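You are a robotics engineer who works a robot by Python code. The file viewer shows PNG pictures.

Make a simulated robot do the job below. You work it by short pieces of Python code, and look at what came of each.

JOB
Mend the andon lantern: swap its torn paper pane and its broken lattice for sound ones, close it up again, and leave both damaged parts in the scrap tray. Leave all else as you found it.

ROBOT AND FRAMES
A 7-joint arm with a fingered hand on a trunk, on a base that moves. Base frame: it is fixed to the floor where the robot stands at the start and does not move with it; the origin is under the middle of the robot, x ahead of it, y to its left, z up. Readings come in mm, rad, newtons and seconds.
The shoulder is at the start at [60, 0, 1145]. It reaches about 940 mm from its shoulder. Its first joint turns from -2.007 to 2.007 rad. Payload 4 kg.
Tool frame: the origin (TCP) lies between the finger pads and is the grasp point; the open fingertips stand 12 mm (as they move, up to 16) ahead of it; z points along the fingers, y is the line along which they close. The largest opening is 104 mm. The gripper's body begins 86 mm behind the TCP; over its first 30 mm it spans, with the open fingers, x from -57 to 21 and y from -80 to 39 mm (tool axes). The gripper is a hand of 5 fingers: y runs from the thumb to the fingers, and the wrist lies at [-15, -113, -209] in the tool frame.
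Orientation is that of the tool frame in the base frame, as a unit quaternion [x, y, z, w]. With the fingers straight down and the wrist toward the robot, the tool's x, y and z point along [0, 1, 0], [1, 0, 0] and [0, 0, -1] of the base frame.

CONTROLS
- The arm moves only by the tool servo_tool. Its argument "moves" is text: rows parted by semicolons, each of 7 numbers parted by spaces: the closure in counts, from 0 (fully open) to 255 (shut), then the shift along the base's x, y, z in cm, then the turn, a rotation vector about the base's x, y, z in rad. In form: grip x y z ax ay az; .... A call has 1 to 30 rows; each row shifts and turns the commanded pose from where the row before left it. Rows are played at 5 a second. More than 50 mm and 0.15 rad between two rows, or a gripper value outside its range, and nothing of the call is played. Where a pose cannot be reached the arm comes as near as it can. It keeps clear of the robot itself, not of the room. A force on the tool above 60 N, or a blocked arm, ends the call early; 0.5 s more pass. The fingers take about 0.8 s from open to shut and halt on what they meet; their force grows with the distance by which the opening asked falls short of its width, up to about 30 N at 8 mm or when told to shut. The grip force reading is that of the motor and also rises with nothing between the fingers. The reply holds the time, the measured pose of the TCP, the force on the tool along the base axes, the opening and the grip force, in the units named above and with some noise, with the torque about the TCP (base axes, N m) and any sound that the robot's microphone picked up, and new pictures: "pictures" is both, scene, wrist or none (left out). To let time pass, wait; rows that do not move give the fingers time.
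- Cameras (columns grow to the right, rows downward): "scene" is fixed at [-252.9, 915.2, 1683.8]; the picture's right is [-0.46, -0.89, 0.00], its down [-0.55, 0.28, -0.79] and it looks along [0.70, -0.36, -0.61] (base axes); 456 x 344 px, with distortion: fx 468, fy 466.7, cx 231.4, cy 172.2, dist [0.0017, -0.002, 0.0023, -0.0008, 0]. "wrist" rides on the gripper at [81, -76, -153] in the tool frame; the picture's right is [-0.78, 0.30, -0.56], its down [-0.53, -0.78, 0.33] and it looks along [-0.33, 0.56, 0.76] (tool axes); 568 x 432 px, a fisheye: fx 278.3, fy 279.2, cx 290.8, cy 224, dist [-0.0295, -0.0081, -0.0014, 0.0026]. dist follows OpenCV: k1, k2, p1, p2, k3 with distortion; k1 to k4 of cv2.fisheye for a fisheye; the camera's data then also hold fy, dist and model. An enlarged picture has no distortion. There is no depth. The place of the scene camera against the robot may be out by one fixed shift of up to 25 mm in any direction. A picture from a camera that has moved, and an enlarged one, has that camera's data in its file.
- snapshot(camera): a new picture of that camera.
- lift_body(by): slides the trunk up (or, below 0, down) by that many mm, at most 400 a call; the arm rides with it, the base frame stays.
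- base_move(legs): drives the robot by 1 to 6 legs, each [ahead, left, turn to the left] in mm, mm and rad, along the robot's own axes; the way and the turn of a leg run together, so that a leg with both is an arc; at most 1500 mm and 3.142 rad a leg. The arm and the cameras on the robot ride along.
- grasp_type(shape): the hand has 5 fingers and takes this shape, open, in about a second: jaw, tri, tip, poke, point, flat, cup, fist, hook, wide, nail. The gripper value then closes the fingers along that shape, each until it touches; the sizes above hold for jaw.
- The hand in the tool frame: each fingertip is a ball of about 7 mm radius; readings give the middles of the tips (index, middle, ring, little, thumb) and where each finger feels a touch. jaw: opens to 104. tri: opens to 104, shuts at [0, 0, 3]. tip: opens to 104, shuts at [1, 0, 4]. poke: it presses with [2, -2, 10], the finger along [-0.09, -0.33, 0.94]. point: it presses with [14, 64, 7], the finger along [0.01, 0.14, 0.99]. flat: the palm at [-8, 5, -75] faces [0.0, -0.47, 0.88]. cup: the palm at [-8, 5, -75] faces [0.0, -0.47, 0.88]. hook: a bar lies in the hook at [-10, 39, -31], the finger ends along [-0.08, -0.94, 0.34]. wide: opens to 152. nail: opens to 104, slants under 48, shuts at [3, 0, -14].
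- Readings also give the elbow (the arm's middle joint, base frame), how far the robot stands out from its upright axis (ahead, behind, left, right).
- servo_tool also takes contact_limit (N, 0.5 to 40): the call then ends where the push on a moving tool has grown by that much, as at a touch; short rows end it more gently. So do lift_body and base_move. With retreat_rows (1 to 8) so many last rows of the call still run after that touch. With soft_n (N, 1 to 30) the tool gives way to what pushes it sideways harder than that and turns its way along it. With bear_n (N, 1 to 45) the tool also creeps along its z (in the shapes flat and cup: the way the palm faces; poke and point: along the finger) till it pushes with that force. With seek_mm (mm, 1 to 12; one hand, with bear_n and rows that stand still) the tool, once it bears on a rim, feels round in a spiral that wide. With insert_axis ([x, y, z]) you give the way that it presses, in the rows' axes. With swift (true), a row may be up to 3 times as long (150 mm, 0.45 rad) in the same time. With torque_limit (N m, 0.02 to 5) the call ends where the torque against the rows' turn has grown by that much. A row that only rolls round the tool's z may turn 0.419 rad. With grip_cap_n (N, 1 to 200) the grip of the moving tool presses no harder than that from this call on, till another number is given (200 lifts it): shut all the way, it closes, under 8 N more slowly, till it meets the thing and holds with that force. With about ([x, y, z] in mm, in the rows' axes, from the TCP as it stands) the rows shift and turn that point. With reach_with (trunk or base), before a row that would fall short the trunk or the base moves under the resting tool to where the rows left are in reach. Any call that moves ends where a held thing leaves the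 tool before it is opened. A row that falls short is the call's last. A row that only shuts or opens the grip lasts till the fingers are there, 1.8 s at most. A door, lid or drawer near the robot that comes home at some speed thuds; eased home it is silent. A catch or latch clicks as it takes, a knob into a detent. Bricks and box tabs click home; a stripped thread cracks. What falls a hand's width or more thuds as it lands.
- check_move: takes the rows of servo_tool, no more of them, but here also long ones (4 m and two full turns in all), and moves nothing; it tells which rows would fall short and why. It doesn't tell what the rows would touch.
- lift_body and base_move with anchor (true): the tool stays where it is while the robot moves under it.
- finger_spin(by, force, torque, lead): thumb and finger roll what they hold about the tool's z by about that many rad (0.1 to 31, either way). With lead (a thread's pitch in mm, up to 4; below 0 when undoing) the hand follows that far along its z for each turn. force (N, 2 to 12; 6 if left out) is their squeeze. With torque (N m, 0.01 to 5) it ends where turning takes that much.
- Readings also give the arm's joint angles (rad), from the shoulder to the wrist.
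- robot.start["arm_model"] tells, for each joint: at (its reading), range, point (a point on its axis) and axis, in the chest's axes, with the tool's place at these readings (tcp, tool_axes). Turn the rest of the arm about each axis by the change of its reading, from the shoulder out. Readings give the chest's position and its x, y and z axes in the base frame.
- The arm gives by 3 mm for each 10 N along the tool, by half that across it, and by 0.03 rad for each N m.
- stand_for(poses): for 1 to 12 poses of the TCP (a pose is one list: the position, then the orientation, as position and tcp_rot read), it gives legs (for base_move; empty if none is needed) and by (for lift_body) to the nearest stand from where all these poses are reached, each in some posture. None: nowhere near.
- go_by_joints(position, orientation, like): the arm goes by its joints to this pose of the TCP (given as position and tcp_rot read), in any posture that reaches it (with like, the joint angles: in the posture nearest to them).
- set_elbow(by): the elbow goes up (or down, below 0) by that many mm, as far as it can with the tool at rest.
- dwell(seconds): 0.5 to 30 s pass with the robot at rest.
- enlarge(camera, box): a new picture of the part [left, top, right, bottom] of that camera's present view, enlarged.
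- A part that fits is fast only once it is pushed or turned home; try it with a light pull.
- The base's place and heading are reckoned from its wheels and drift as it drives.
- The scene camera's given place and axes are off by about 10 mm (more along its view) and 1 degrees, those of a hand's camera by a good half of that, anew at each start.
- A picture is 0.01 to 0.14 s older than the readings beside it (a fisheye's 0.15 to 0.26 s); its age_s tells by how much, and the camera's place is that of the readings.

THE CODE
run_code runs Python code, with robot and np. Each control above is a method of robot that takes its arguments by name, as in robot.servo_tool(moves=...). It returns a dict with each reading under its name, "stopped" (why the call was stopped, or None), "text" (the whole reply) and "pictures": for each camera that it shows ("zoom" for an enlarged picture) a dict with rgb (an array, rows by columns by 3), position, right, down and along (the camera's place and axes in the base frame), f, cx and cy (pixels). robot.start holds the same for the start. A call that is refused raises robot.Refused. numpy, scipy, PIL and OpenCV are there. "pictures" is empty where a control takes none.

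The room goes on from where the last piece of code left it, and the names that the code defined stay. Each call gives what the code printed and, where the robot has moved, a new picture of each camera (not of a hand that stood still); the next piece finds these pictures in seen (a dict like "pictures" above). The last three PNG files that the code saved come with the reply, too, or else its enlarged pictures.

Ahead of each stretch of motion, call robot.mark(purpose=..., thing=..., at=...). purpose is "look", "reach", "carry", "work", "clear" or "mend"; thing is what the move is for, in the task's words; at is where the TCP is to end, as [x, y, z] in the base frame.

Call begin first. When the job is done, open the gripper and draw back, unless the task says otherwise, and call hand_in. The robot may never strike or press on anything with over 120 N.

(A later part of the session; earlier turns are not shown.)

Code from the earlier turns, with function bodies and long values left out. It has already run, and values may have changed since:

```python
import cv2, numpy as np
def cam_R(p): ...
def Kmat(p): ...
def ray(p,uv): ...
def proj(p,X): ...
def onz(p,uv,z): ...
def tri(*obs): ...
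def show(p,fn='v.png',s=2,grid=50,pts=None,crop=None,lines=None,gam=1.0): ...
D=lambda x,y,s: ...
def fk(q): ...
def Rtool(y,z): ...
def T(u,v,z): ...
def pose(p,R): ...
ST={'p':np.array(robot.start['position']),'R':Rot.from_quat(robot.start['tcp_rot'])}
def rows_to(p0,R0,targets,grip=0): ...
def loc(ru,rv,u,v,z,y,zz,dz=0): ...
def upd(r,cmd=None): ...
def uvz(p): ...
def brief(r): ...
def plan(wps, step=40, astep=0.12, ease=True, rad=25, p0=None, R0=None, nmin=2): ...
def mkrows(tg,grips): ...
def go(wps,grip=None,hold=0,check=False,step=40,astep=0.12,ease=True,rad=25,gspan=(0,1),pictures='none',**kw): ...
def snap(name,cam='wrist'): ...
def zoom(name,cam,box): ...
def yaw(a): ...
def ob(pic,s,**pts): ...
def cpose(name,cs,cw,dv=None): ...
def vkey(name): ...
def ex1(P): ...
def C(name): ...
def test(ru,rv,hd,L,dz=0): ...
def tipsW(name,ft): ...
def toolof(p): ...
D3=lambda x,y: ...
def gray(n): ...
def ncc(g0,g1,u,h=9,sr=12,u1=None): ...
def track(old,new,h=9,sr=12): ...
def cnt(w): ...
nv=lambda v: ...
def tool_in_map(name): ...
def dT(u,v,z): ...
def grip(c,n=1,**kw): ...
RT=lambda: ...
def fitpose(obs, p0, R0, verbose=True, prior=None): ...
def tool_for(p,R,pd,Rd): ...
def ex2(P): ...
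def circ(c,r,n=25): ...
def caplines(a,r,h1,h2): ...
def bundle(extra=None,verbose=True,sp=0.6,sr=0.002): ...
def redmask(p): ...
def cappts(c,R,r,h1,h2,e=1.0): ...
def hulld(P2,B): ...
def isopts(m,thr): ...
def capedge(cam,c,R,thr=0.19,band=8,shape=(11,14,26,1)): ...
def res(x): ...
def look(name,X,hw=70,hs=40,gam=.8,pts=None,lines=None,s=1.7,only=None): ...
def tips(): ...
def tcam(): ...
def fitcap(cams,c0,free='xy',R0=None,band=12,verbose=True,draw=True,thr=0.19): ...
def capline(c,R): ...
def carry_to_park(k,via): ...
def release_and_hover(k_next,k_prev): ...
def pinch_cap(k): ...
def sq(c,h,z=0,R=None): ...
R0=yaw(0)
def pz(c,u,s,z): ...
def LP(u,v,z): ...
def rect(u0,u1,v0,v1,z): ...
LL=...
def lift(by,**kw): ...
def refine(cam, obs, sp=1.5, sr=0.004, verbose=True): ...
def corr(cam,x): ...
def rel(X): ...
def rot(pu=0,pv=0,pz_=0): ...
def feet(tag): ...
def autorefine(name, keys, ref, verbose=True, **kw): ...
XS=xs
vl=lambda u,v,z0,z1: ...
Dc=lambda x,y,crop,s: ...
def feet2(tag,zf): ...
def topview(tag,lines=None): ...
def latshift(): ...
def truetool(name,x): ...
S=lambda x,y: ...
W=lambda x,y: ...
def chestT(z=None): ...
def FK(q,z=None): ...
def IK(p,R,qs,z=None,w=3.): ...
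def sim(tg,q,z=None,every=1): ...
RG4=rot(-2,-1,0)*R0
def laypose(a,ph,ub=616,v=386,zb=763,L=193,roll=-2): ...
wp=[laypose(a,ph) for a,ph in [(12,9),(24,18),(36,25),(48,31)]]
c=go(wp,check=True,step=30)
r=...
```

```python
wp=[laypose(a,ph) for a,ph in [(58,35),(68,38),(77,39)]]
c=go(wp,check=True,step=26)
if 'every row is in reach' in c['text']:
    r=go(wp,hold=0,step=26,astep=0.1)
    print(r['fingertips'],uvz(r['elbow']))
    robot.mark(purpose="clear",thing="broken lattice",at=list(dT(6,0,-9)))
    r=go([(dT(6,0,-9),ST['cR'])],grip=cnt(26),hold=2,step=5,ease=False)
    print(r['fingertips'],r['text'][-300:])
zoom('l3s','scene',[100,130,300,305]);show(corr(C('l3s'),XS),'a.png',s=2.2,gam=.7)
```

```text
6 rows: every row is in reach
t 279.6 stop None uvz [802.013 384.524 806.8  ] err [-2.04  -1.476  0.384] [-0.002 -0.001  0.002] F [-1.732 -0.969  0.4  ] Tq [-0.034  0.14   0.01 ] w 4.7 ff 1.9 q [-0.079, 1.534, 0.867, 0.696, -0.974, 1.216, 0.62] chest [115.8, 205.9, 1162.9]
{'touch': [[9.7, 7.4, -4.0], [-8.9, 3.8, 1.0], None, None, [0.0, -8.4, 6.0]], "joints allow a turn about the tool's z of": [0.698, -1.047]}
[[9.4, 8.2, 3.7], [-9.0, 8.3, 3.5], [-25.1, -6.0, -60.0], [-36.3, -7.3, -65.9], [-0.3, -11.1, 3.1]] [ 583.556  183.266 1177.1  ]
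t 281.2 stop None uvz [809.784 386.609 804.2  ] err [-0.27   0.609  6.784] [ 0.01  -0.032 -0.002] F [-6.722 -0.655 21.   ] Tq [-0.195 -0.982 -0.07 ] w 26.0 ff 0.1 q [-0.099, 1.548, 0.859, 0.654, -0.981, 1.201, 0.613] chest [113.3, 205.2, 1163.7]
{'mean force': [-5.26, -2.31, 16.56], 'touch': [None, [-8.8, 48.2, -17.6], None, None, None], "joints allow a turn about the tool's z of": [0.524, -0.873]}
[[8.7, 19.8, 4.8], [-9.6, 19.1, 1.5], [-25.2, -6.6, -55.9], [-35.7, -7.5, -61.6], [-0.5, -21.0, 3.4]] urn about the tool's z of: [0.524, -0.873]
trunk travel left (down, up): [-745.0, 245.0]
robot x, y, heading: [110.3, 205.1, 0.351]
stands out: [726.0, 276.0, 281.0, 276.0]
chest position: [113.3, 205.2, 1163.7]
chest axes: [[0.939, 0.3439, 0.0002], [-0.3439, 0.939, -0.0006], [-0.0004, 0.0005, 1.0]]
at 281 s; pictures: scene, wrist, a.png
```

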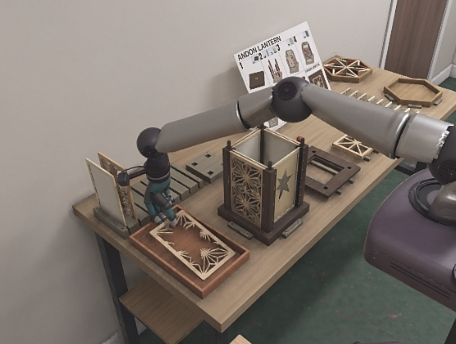

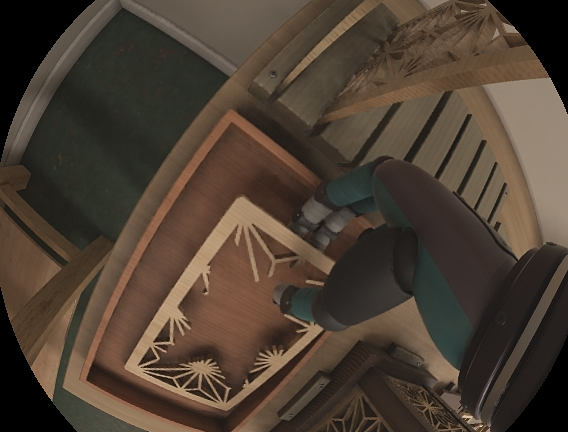

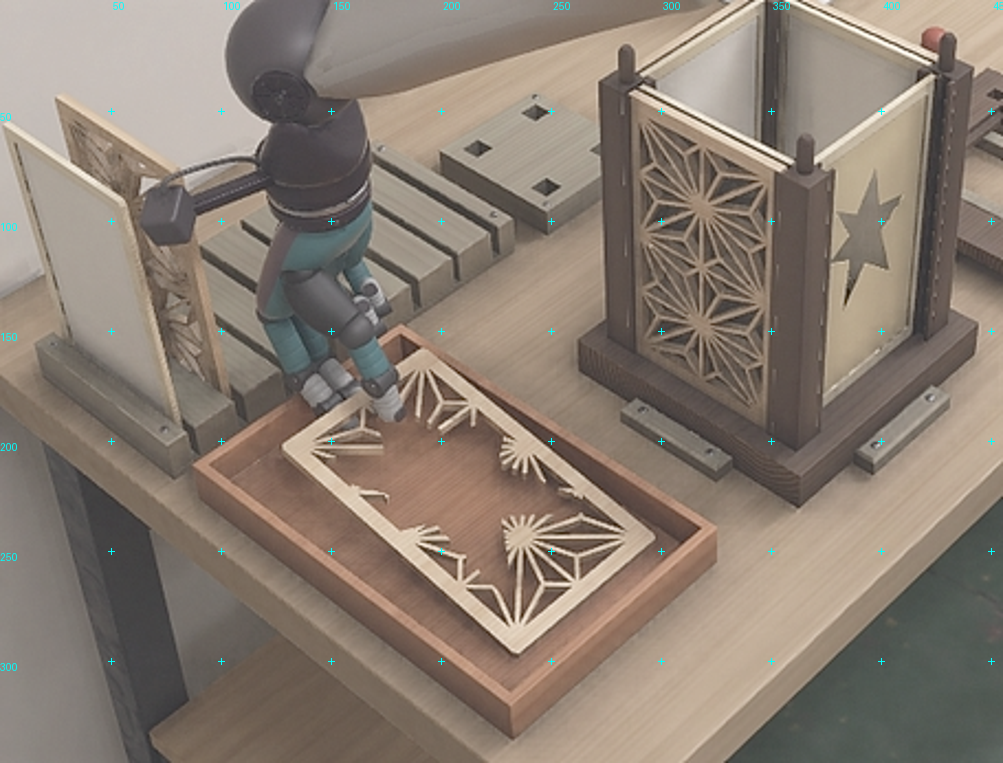

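```python
robot.mark(purpose="mend",thing="broken lattice",at=list(T(824,386,804)))
Rq=lambda ph:rot(0,ph,0)*rot(-2,0,0)*R0
r=go([(T(810,386,806),Rq(37)),(T(824,386,804),Rq(26))],hold=2,step=6,astep=0.06,ease=False,rad=3)
print(r['fingertips'],r['text'][-300:])
zoom('l4s','scene',[100,130,300,305]);show(corr(C('l4s'),XS),'a.png',s=2.2,gam=.7)
```

```text
t 282.9 stop None uvz [823.233 385.579 803.8  ] err [-0.767 -0.421 -0.2  ] [ 0.     0.001 -0.002] F [-0.512 -0.24   0.1  ] Tq [-0.012  0.026  0.01 ] w 25.9 ff 0.1 q [-0.037, 1.452, 0.806, 0.909, -1.129, 0.967, 0.82] chest [115.1, 205.5, 1166.0]
{'mean force': [0.2, -0.21, 0.12], "joints allow a turn about the tool's z of": [0.873, -1.222]}
[[8.7, 19.8, 4.8], [-8.9, 20.8, 3.9], [-25.2, -6.6, -55.9], [-35.7, -7.5, -61.6], [-0.5, -21.0, 3.4]] n about the tool's z of: [0.873, -1.222]
trunk travel left (down, up): [-745.0, 245.0]
robot x, y, heading: [110.5, 205.1, 0.351]
stands out: [725.0, 276.0, 282.0, 276.0]
chest position: [115.1, 205.5, 1166.0]
chest axes: [[0.9391, 0.3438, -0.0023], [-0.3438, 0.9391, -0.0012], [0.0017, 0.0019, 1.0]]
at 283 s; pictures: scene, wrist, a.png
```

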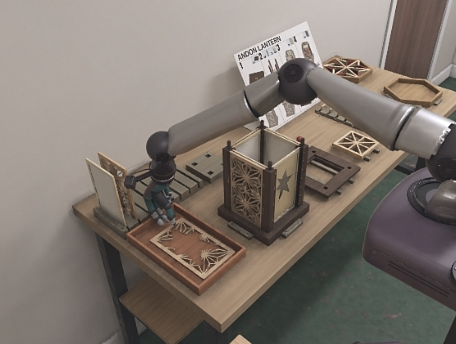

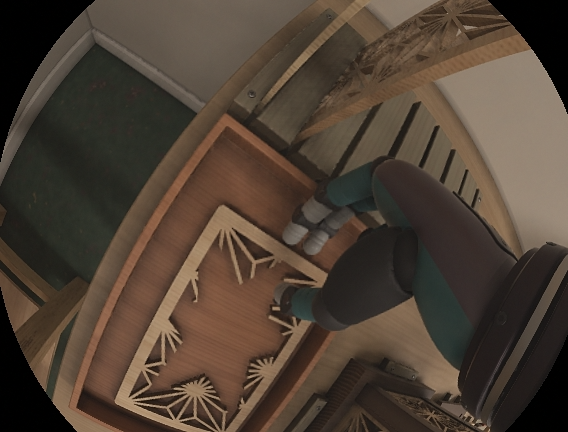

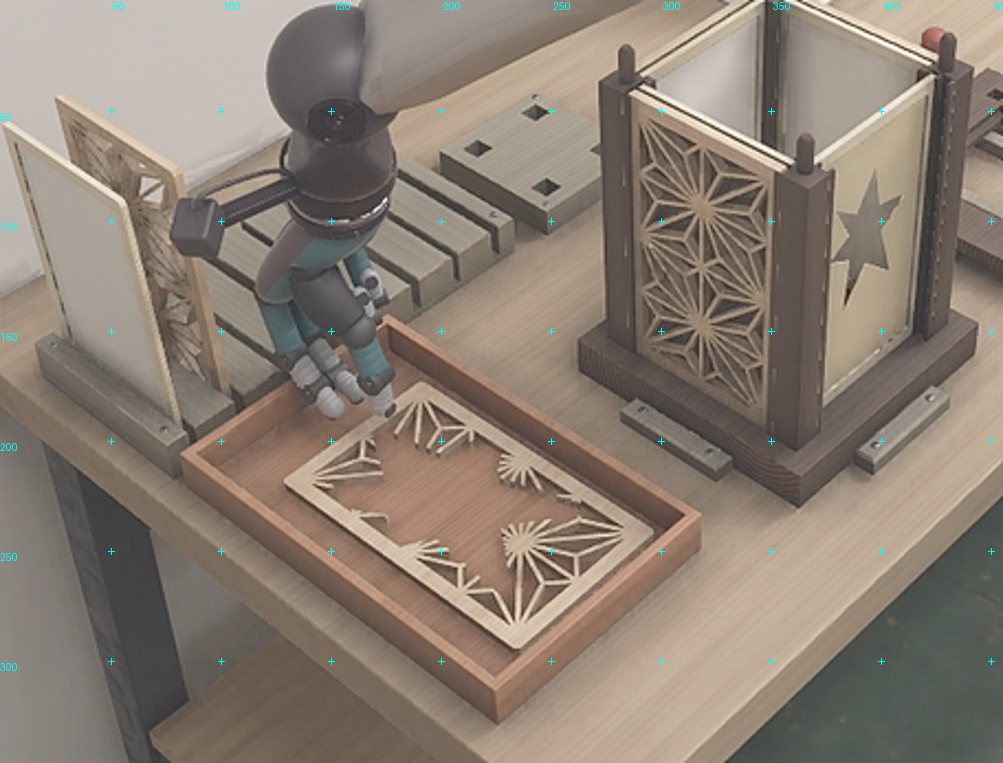

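```python
cs=corr(C('l4s'),XS);S=lambda x,y:D(x,y,2.2)
print('outer',[uvz(onz(cs,S(*q),787)) for q in [(388,314),(180,452),(497,684),(701,514)]])
print('lattice',[uvz(onz(cs,S(*q),769)) for q in [(420,379),(283,481),(516,646),(655,532)]])
zoom('l4b','scene',[115,200,195,260]);show(corr(C('l4b'),XS),'a.png',s=2.2,gam=.7)
zoom('l4w','wrist',[190,0,400,190]);show(C('l4w'),'b.png',s=1.8,gam=.6)
```

```text
outer [array([881.433, 308.774, 787.   ]), array([881.844, 477.268, 787.   ]), array([613.629, 472.36 , 787.   ]), array([612.65 , 307.119, 787.   ])]
lattice [array([835.423, 324.989, 769.   ]), array([831.415, 441.693, 769.   ]), array([635.569, 437.473, 769.   ]), array([634.566, 323.052, 769.   ])]
at 283 s; pictures: a.png, b.png
```

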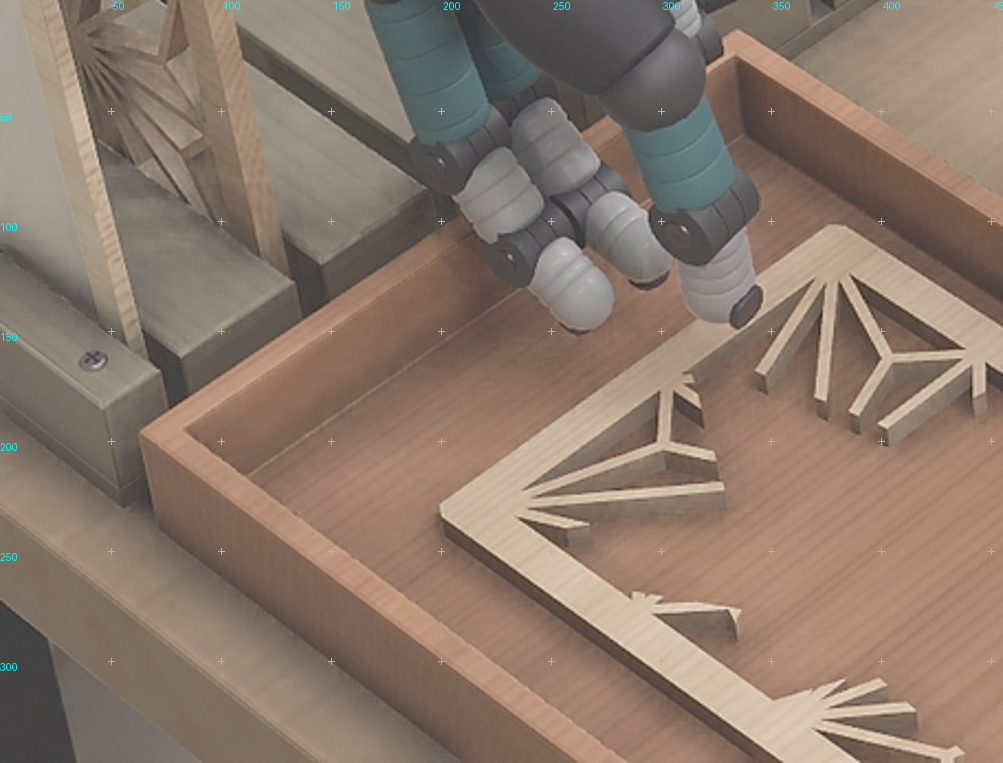

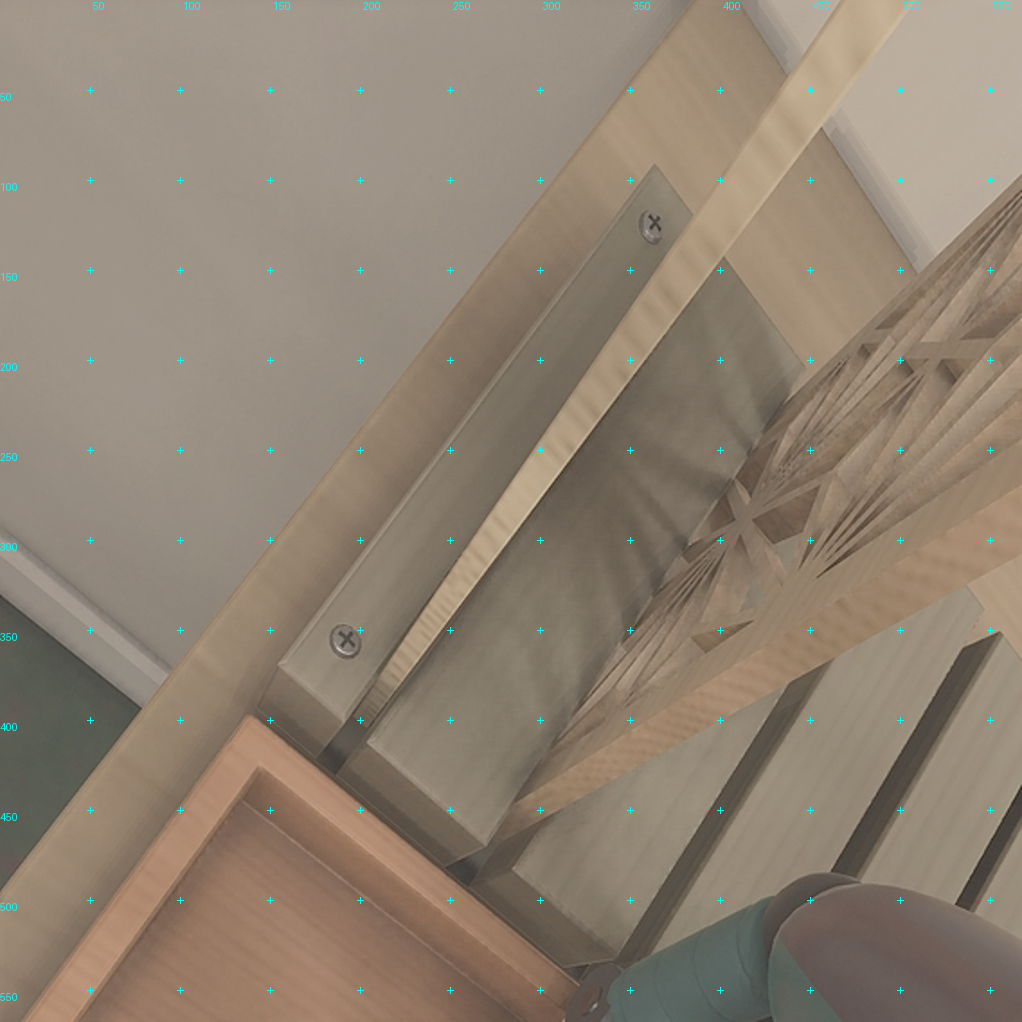

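```python
GP=T(617.6,153.8,981.5)
robot.mark(purpose="reach",thing="torn paper pane",at=list(GP))
wp=[(T(805,380,880),Rq(20)),(T(700,320,1055),rot(0,3,0)*R0),(T(617.6,153.8,1058),R0),(T(617.6,153.8,1003),R0)]
c=go(wp,check=True,step=42,rad=40)
if 'every row is in reach' in c['text']:
    r=go(wp,grip=cnt(22),hold=2,step=42,rad=40)
    cw,xw=topview('p1')
    p,R=truetool('p1d',xw);print(rel(p),np.degrees(uvz((R*R0.inv()).as_rotvec())))
    for t in ST['r']['fingertips']: print(rel(p+R.apply(t)))
```

```text
15 rows: every row is in reach
t 287.9 stop None uvz [ 616.847  153.273 1003.8  ] err [-0.753 -0.527  0.8  ] [ 0.    -0.003  0.004] F [-1.053  0.912  0.7  ] Tq [-0.003 -0.009 -0.01 ] w 22.3 ff 0.0 q [0.82, 0.307, 0.817, 2.349, -2.023, 0.18, 1.873] chest [114.2, 203.8, 1164.0]
{'mean force': [0.19, -0.19, -0.03], "joints allow a turn about the tool's z of": [3.84, -5.934]}
refine [ 0.734 -0.694  0.297] [-0.001 -0.003  0.   ] [-0.1 -0.1  0.1 -0.   0.  -0.1  0.   0.1]
[ -62.835   -2.551 1003.278] [-0.148 -0.139  0.246]
[-42.963   6.721 998.203]
[-42.689 -11.274 999.85 ]
[ -69.463  -27.635 1059.227]
[ -70.332  -38.124 1064.952]
[ -82.225   -3.243 1000.133]
at 288 s; pictures: scene, wrist, a.png, b.png
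```

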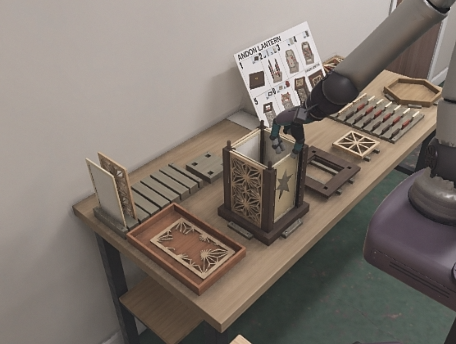

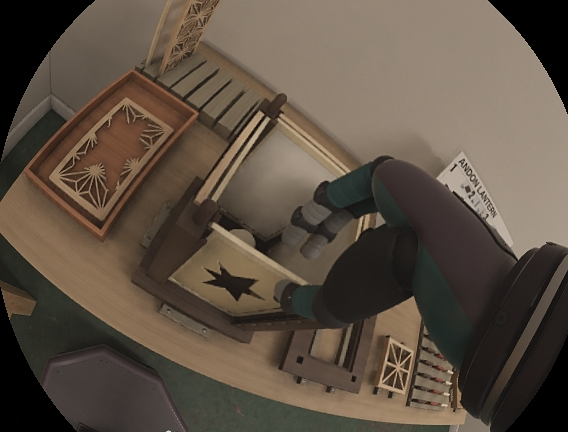

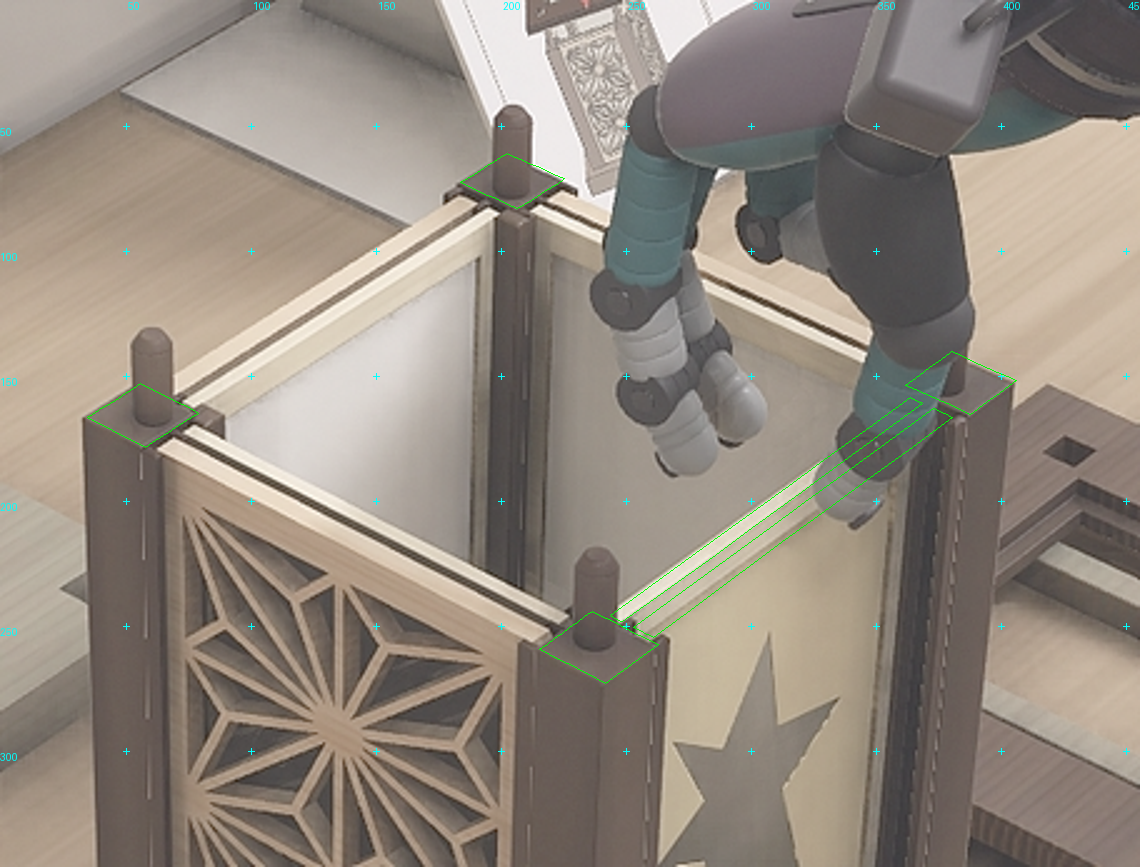

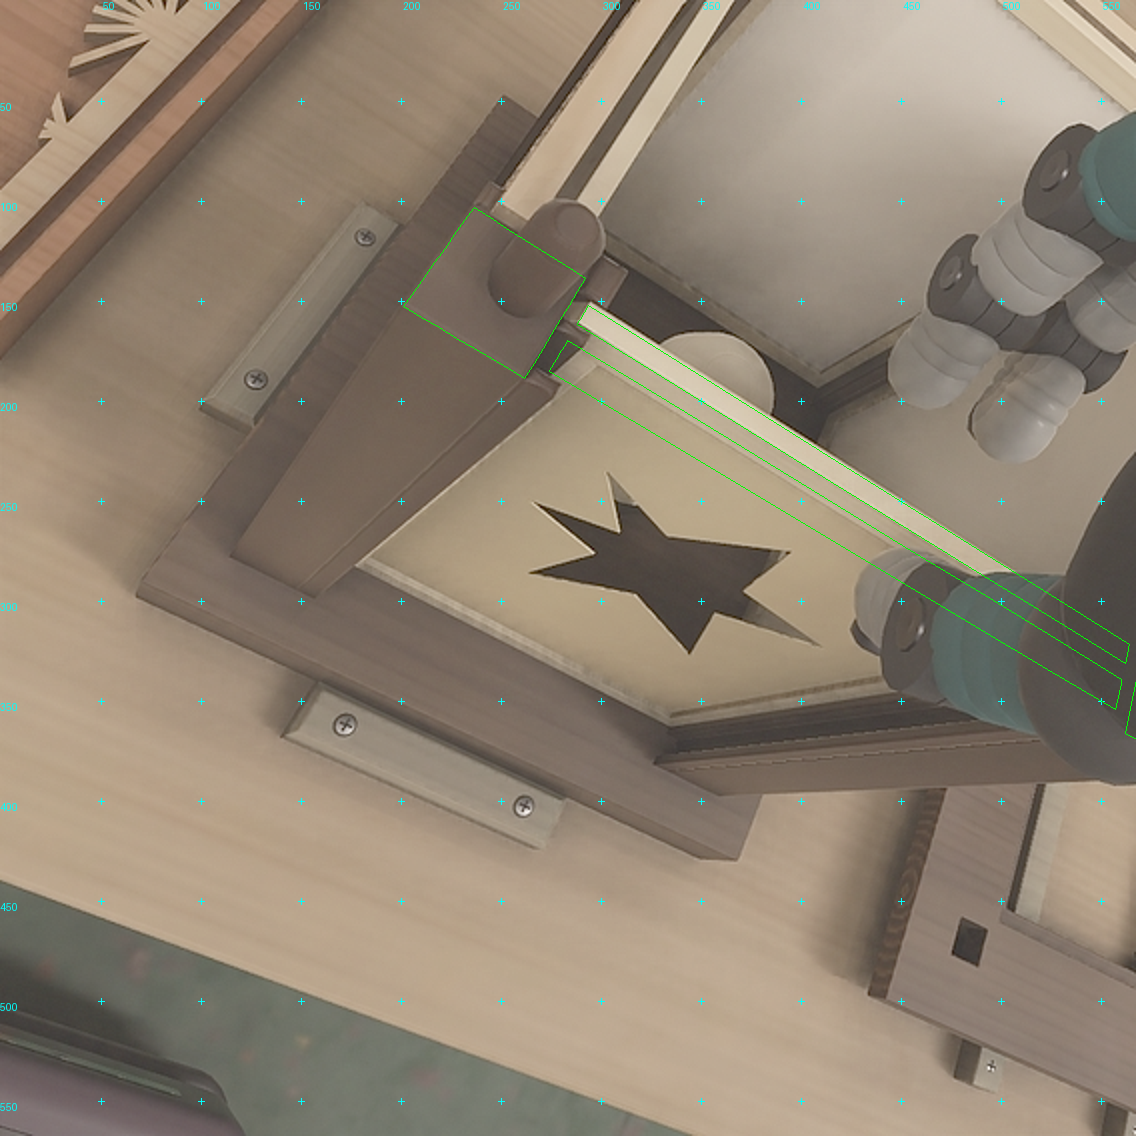

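```python
r=go([(T(618.3,155.3,981.3),R0)],grip=cnt(16),hold=0,step=10,ease=False)
r=grip(255,1,grip_cap_n=4)
robot.mark(purpose="carry",thing="torn paper pane",at=list(T(650,386,990)))
r=go([(T(618.3,155.3,1025),R0)],hold=2,step=12)
print(r['fingertips'])
cw,xw=topview('p2')
p,R=truetool('p2d',xw);print(rel(p),np.degrees(uvz((R*R0.inv()).as_rotvec())))
```

```text
t 289.0 stop None uvz [617.218 155.478 981.1  ] err [-1.082  0.178 -0.2  ] [ 0.    -0.003  0.004] F [-0.752  0.272  0.4  ] Tq [ 0.013  0.006 -0.04 ] w 16.9 ff 0.0 q [0.864, 0.443, 0.89, 2.354, -2.168, 0.309, 1.962] chest [114.2, 203.7, 1164.1]
{"joints allow a turn about the tool's z of": [3.84, -5.934]}
t 290.7 stop None uvz [617.184 155.384 981.2  ] err [-1.116  0.084 -0.1  ] [ 0.    -0.003  0.004] F [ 0.486  0.462 -0.8  ] Tq [0.003 0.009 0.   ] w 0.1 ff 3.9 q [0.864, 0.443, 0.89, 2.354, -2.166, 0.309, 1.96] chest [114.3, 203.7, 1164.0]
{'mean force': [-0.07, 0.04, 0.14], 'touch': [[7.8, 1.2, 3.9], [-7.5, 0.5, 4.2], None, None, [0.1, -2.9, 3.2]], "joints allow a turn about the tool's z of": [3.84, -5.934]}
[[7.9, 6.1, 4.1], [-7.4, 6.0, 4.1], [-24.9, -7.0, -59.7], [-36.4, -7.6, -66.6], [0.3, -9.2, 3.4]]
t 292.8 stop None uvz [ 616.134  155.126 1025.6  ] err [-2.166 -0.174  0.6  ] [-0.001 -0.004  0.004] F [0.008 0.316 0.   ] Tq [ 0.006 -0.013 -0.01 ] w 0.1 ff 4.0 q [0.634, 0.178, 0.607, 2.337, -1.45, 0.061, 1.361] chest [114.1, 203.8, 1164.2]
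{'mean force': [0.04, 0.14, -0.27], 'touch': [[9.4, 1.8, 3.0], [-8.4, 1.3, 3.6], None, None, [0.0, -3.0, 2.9]], "joints allow a turn about the tool's z of": [3.84, 0.0]}
[[8.2, 5.6, 4.1], [-7.4, 6.0, 4.1], [-24.9, -7.6, -62.7], [-36.2, -7.2, -66.6], [0.3, -9.2, 3.4]]
refine [ 0.479 -0.274  0.319] [-0.    -0.002  0.002] [ 0.1  0.1 -0.  -0.  -0.1 -0.   0.  -0. ]
[ -62.373    0.415 1025.148] [-0.204 -0.181  0.22 ]
at 293 s; pictures: scene, wrist, a.png, b.png
```

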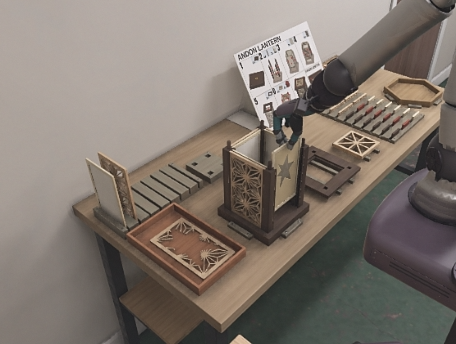

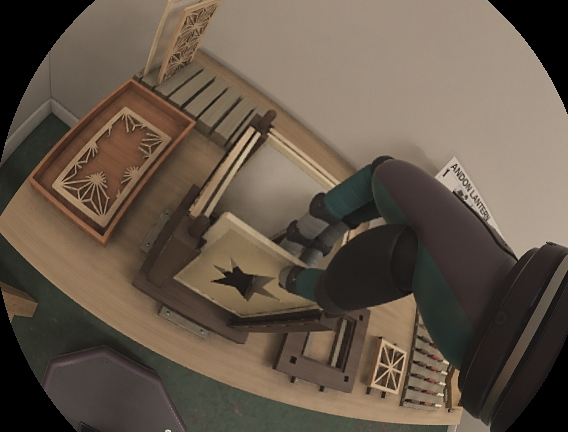

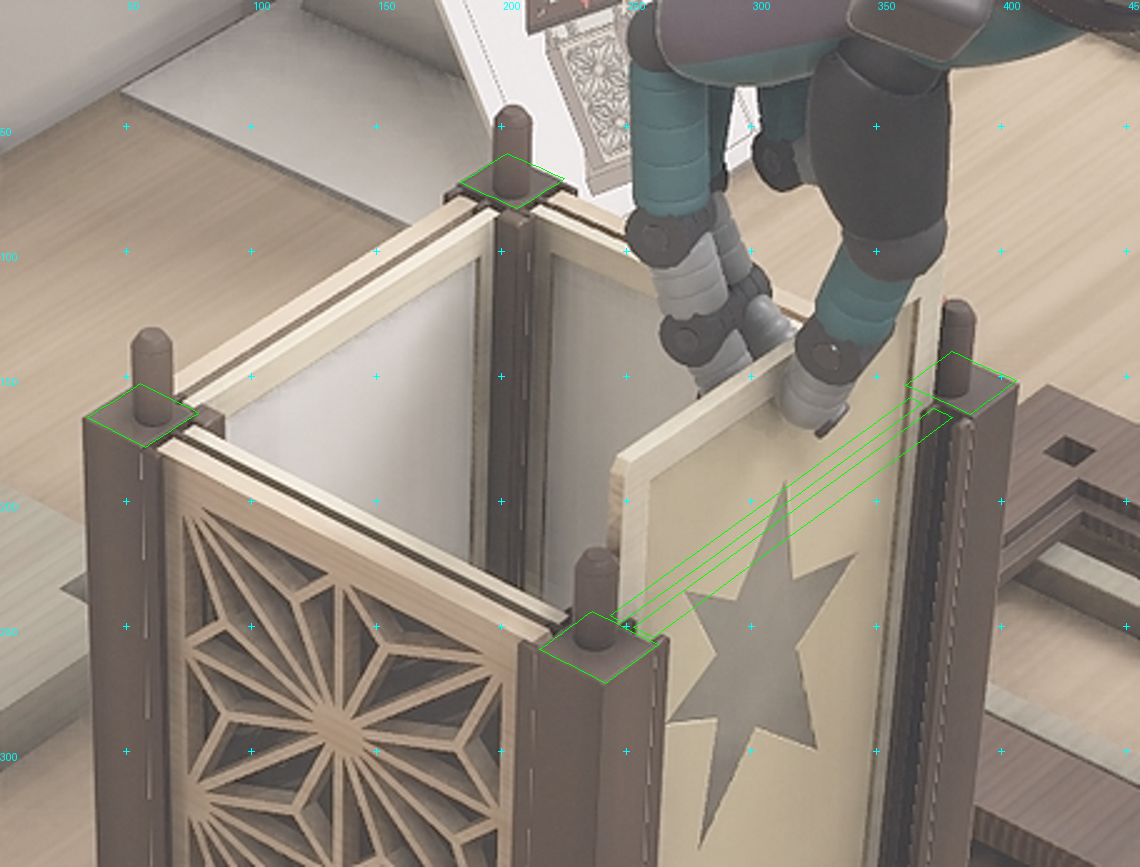

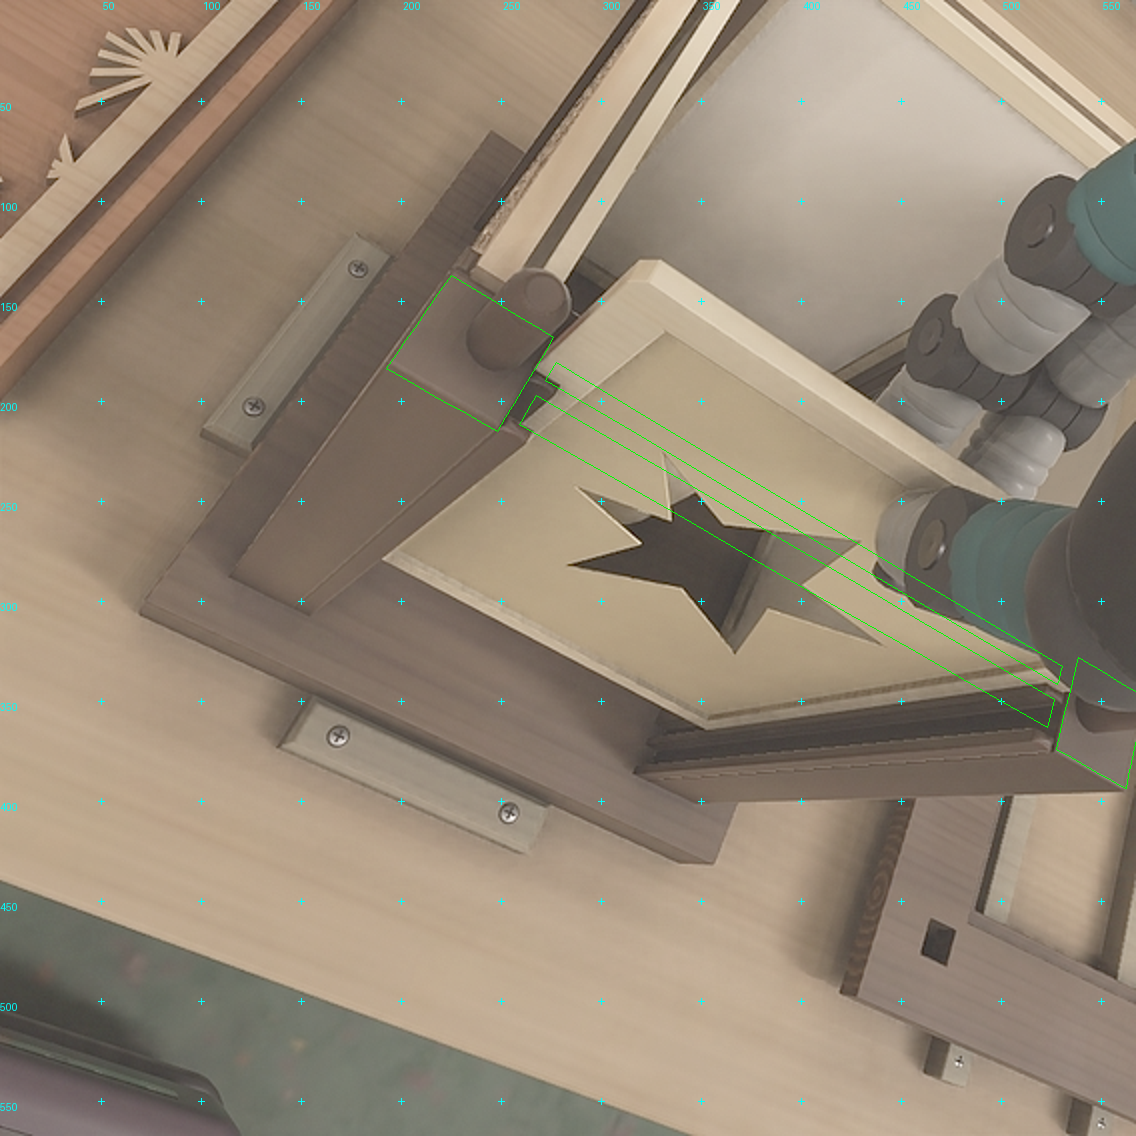

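```python
r=go([(T(618.6,155.3,1194),R0)],hold=2,step=24)
print(r['fingertips'])
pan=lambda du,z0,dv=0:[LP(du,dv-58.2,z0),LP(du,dv+58.2,z0),LP(du,dv+58.2,z0+200),LP(du,dv-58.2,z0+200),LP(du,dv-58.2,z0)]
zoom('p3t','scene',[225,55,335,180]);show(corr(C('p3t'),XS),'a.png',s=2.4,gam=.65,lines=LL+[pan(-65.6,999)])
zoom('p3d','wrist',[140,190,310,350]);show(C('p3d'),'b.png',s=2,gam=.6,lines=LL+[pan(-65.6,999)])
```

```text
t 295.4 stop None uvz [ 617.237  154.94  1193.7  ] err [-1.363 -0.36  -0.3  ] [ 0.    -0.003  0.004] F [-0.214  0.29  -0.2  ] Tq [ 0.007  0.019 -0.01 ] w 0.1 ff 4.6 q [1.777, 0.548, 2.108, 2.068, -0.86, 0.848, 0.67] chest [113.9, 203.3, 1163.6]
{'mean force': [-0.06, -0.02, 0.32], 'touch': [[8.8, 1.8, 4.7], [-7.7, 0.2, 4.1], None, None, [0.4, -2.4, 2.6]], "joints allow a turn about the tool's z of": [1.571, -3.316]}
[[8.2, 5.6, 4.1], [-7.4, 6.0, 4.1], [-24.8, -6.8, -62.9], [-36.2, -7.2, -66.6], [0.3, -9.2, 3.4]]
at 295 s; pictures: scene, wrist, a.png, b.png
```

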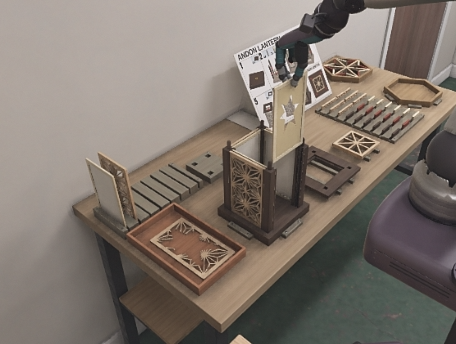

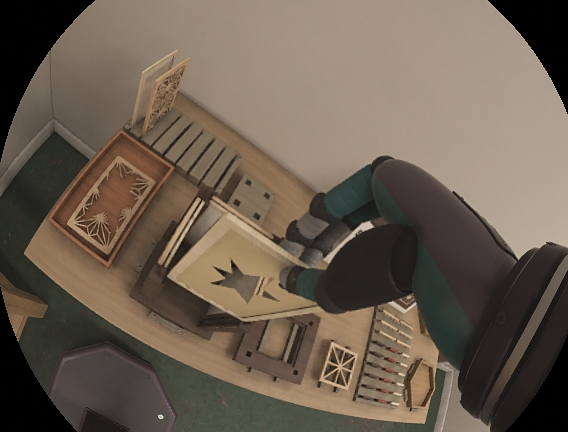

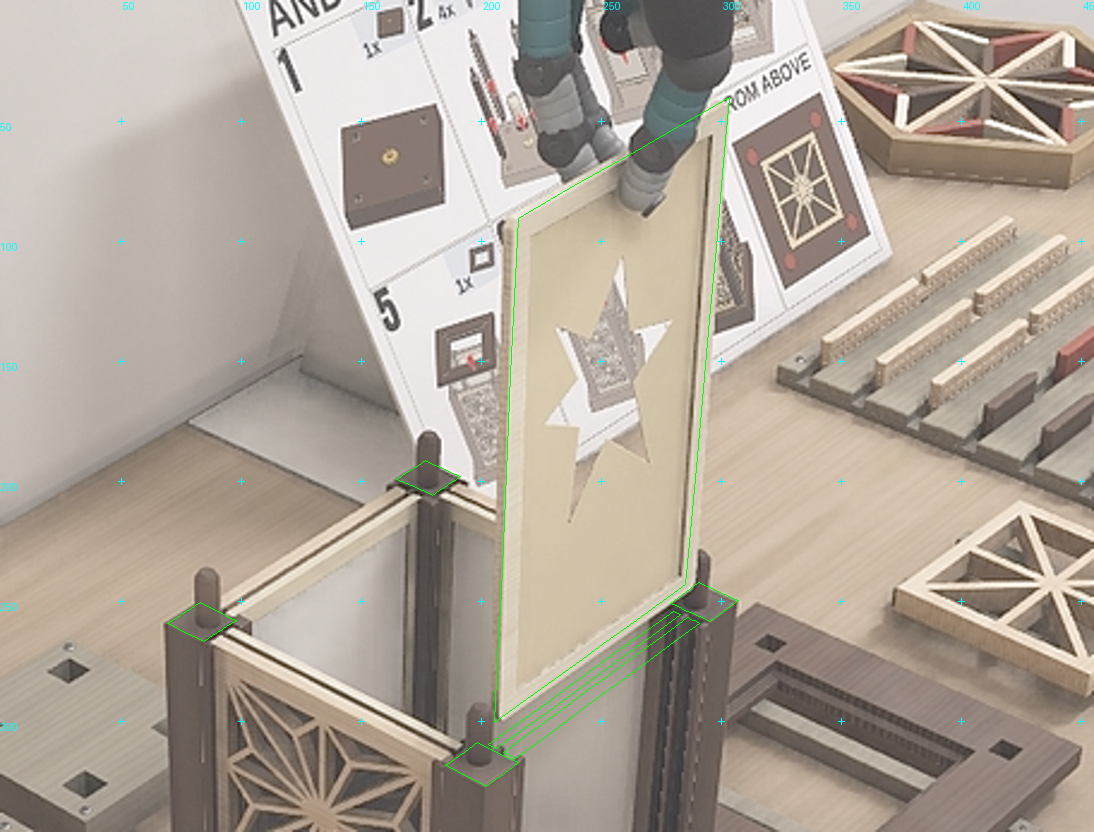

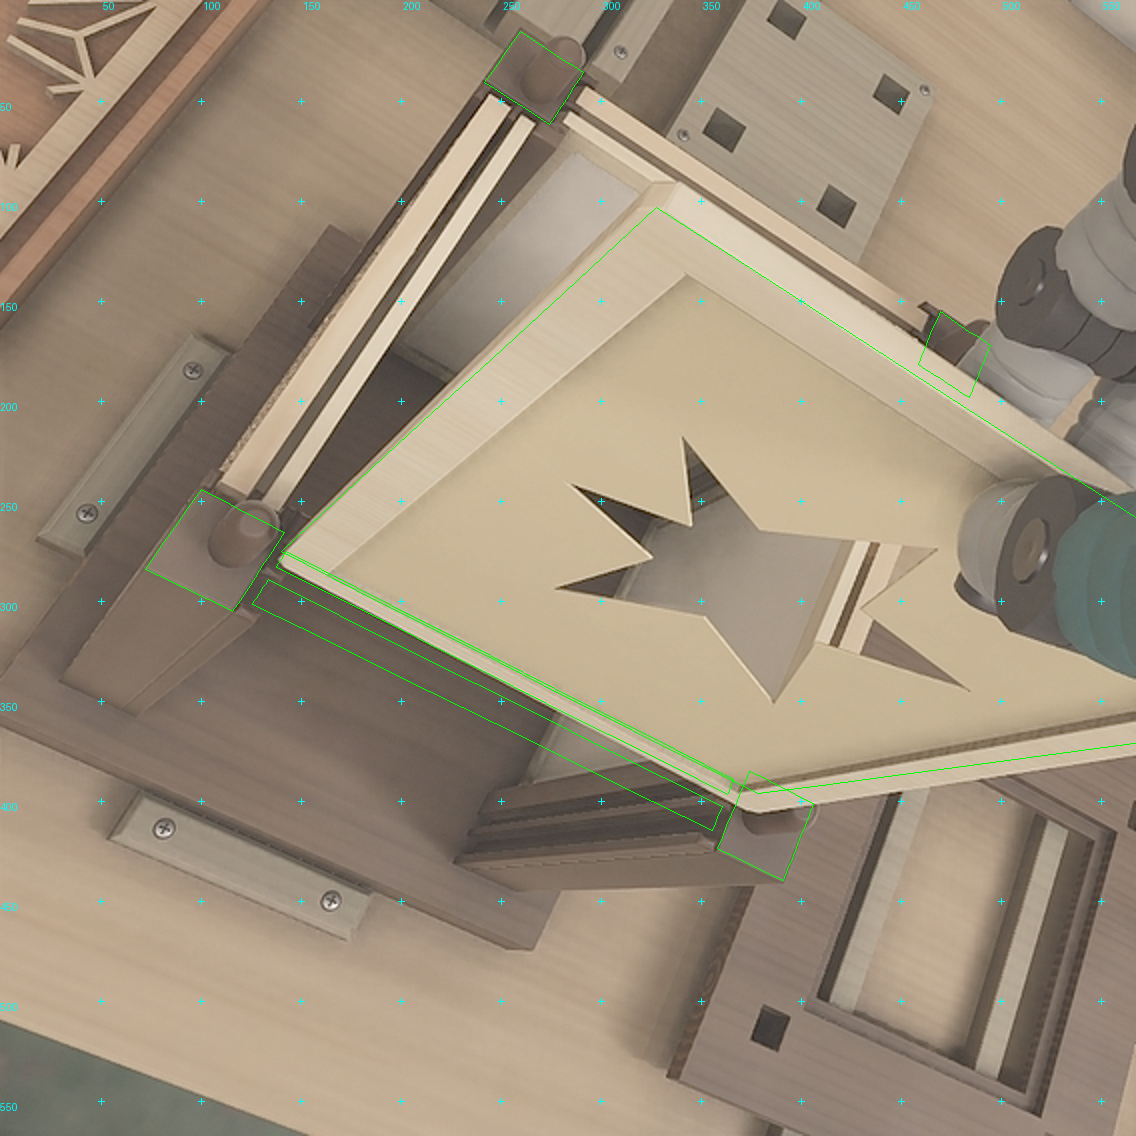

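```python
print(uvz(ST['r']['elbow']))
wp=[(T(619,155.3,1238),R0),(T(626,290,1232),R0),(T(645,384,1120),R0),(T(645,384,980),R0)]
c=go(wp,check=True,step=40)
if 'every row is in reach' in c['text']:
    r=go(wp,hold=2,step=40)
    print(r['fingertips'],uvz(r['elbow']))
    Lp=[[T(642,326,785),T(642,442,785),T(642,442,985),T(642,326,985),T(642,326,785)]]
    zoom('l5s','scene',[120,150,265,305]);show(corr(C('l5s'),XS),'a.png',s=2.2,gam=.7,lines=Lp)
    zoom('l5w','wrist',[100,100,400,400]);show(C('l5w'),'b.png',s=1.8,gam=.7,lines=Lp)
```

```text
[ 201.421  -26.072 1462.7  ]
14 rows: every row is in reach
t 299.5 stop None uvz [643.284 383.376 979.2  ] err [-1.716 -0.624 -0.8  ] [ 0.    -0.003  0.004] F [-0.026  0.222 -0.3  ] Tq [0.054 0.002 0.   ] w 0.1 ff 4.2 q [0.126, 0.693, 0.922, 2.051, -1.7, 0.822, 1.93] chest [113.2, 206.1, 1164.3]
{'mean force': [-0.08, -0.09, -0.57], 'touch': [[8.9, 1.7, 4.0], [-8.5, 0.0, 4.7], None, None, [-0.3, -2.8, 2.9]], "joints allow a turn about the tool's z of": [3.142, -0.698]}
[[9.1, 7.0, 3.5], [-7.4, 6.0, 4.1], [-24.8, -6.8, -62.9], [-36.2, -7.2, -66.6], [0.3, -9.2, 3.4]] [ 459.373  124.984 1432.3  ]
at 300 s; pictures: scene, wrist, a.png, b.png
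```

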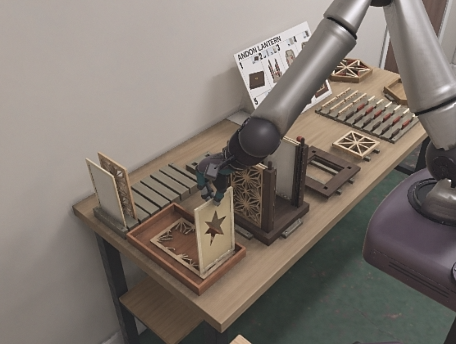

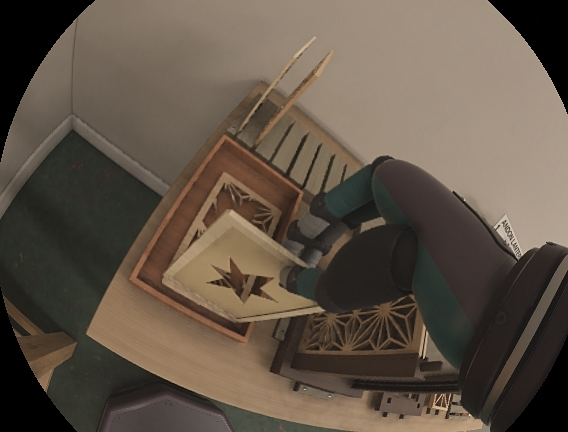

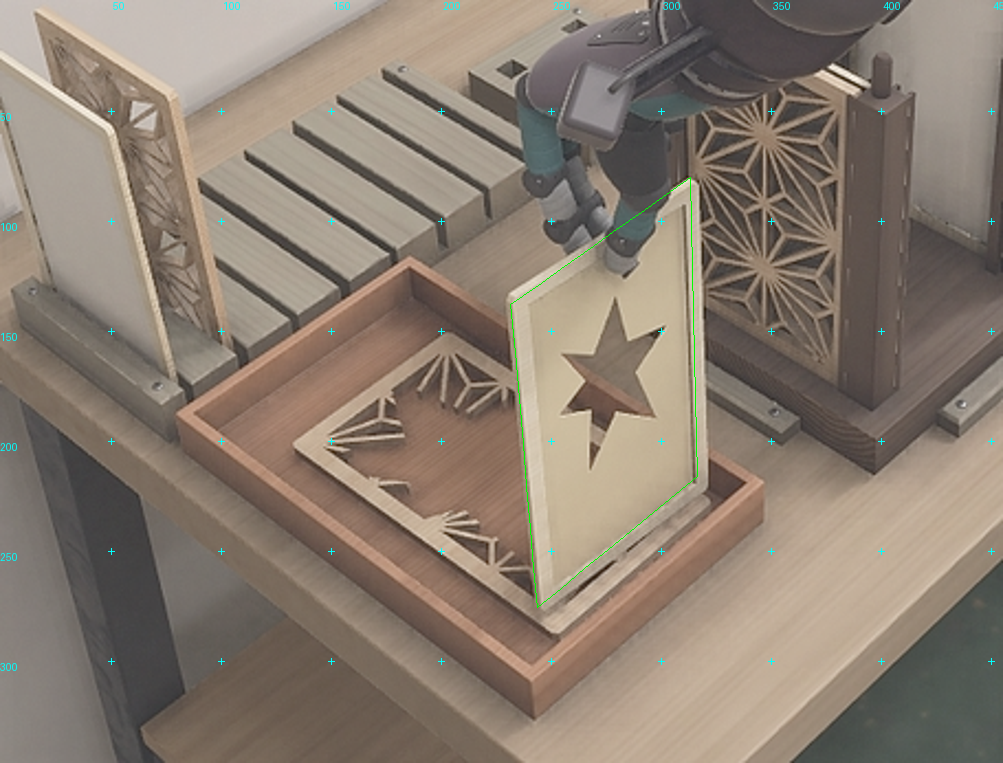

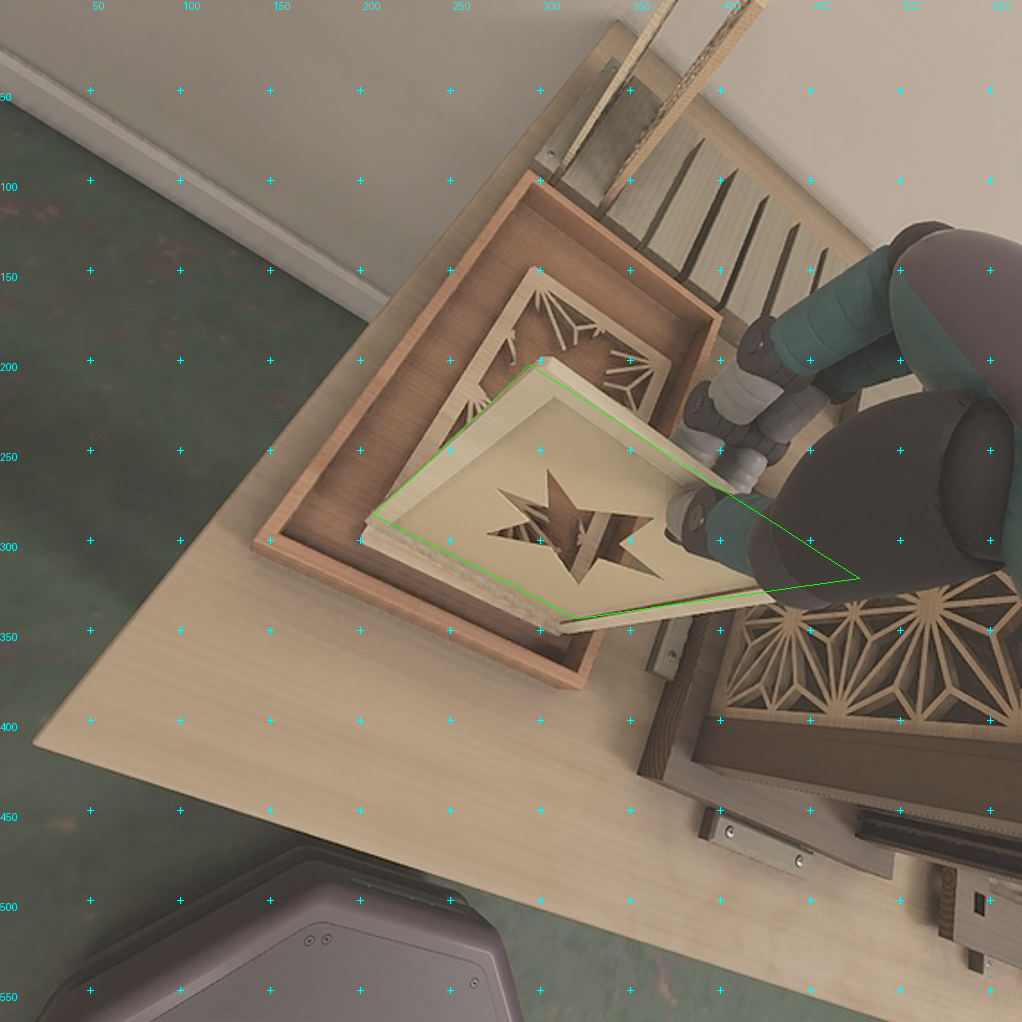

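```python
lp=lambda a,ph:laypose(a,ph,ub=644,v=385,zb=769,L=194,roll=0)
robot.mark(purpose="carry",thing="torn paper pane",at=list(lp(76,36)[0]))
wp=[(T(648,385,963),R0)]+[lp(a,ph) for a,ph in [(12,9),(24,18),(36,24),(48,29),(58,33),(68,35),(76,36)]]
c=go(wp,check=True,step=28,astep=0.1,rad=6)
if 'every row is in reach' in c['text']:
    r=go(wp,step=28,astep=0.1,rad=6,grip_cap_n=2.5)
    print(r['fingertips'],uvz(r['elbow']))
    if not r['stopped']:
        robot.mark(purpose="clear",thing="torn paper pane",at=list(dT(15,0,-6)))
        r=go([(dT(15,0,-6),rot(0,25,0)*R0)],grip=cnt(20),hold=2,step=5,astep=0.05,ease=False,gspan=(0,0.7))
    print(r['fingertips'],[l for l in r['text'].split('\n') if 'sound' in l or 'heard' in l])
zoom('l6s','scene',[100,130,300,305]);show(corr(C('l6s'),XS),'a.png',s=2.2,gam=.7)
```

```text
12 rows: every row is in reach
t 302.4 stop None uvz [829.224 384.797 817.   ] err [-3.013 -0.203  1.067] [ 0.001  0.003 -0.   ] F [0.674 0.394 0.8  ] Tq [-0.01  0.12  0.  ] w 0.1 ff 2.6 q [-0.084, 1.559, 0.93, 0.604, -1.023, 1.218, 0.593] chest [115.6, 206.0, 1163.9]
{'touch': [[10.7, 7.1, -1.1], [-8.9, 3.8, 2.5], None, None, [0.4, -5.6, 7.4]], "joints allow a turn about the tool's z of": [0.524, -0.873]}
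[[9.8, 8.3, 5.5], [-8.9, 8.0, 5.3], [-24.8, -6.0, -59.0], [-37.1, -7.2, -66.4], [-0.3, -10.3, 3.3]] [ 585.806  185.962 1171.3  ]
t 304.0 stop None uvz [846.481 385.475 810.2  ] err [-0.757  0.475  0.267] [0.001 0.004 0.001] F [0.452 0.368 0.1  ] Tq [ 0.038 -0.014 -0.01 ] w 21.2 ff 0.1 q [-0.024, 1.501, 0.892, 0.815, -1.175, 0.995, 0.773] chest [114.8, 207.2, 1166.2]
{'mean force': [0.2, 0.19, -0.37], "joints allow a turn about the tool's z of": [0.698, -1.047]}
[[8.7, 17.4, 3.8], [-9.7, 16.4, 4.2], [-25.7, -7.0, -56.3], [-35.8, -7.4, -61.5], [-0.4, -19.6, 3.0]] []
at 304 s; pictures: scene, wrist, a.png
```

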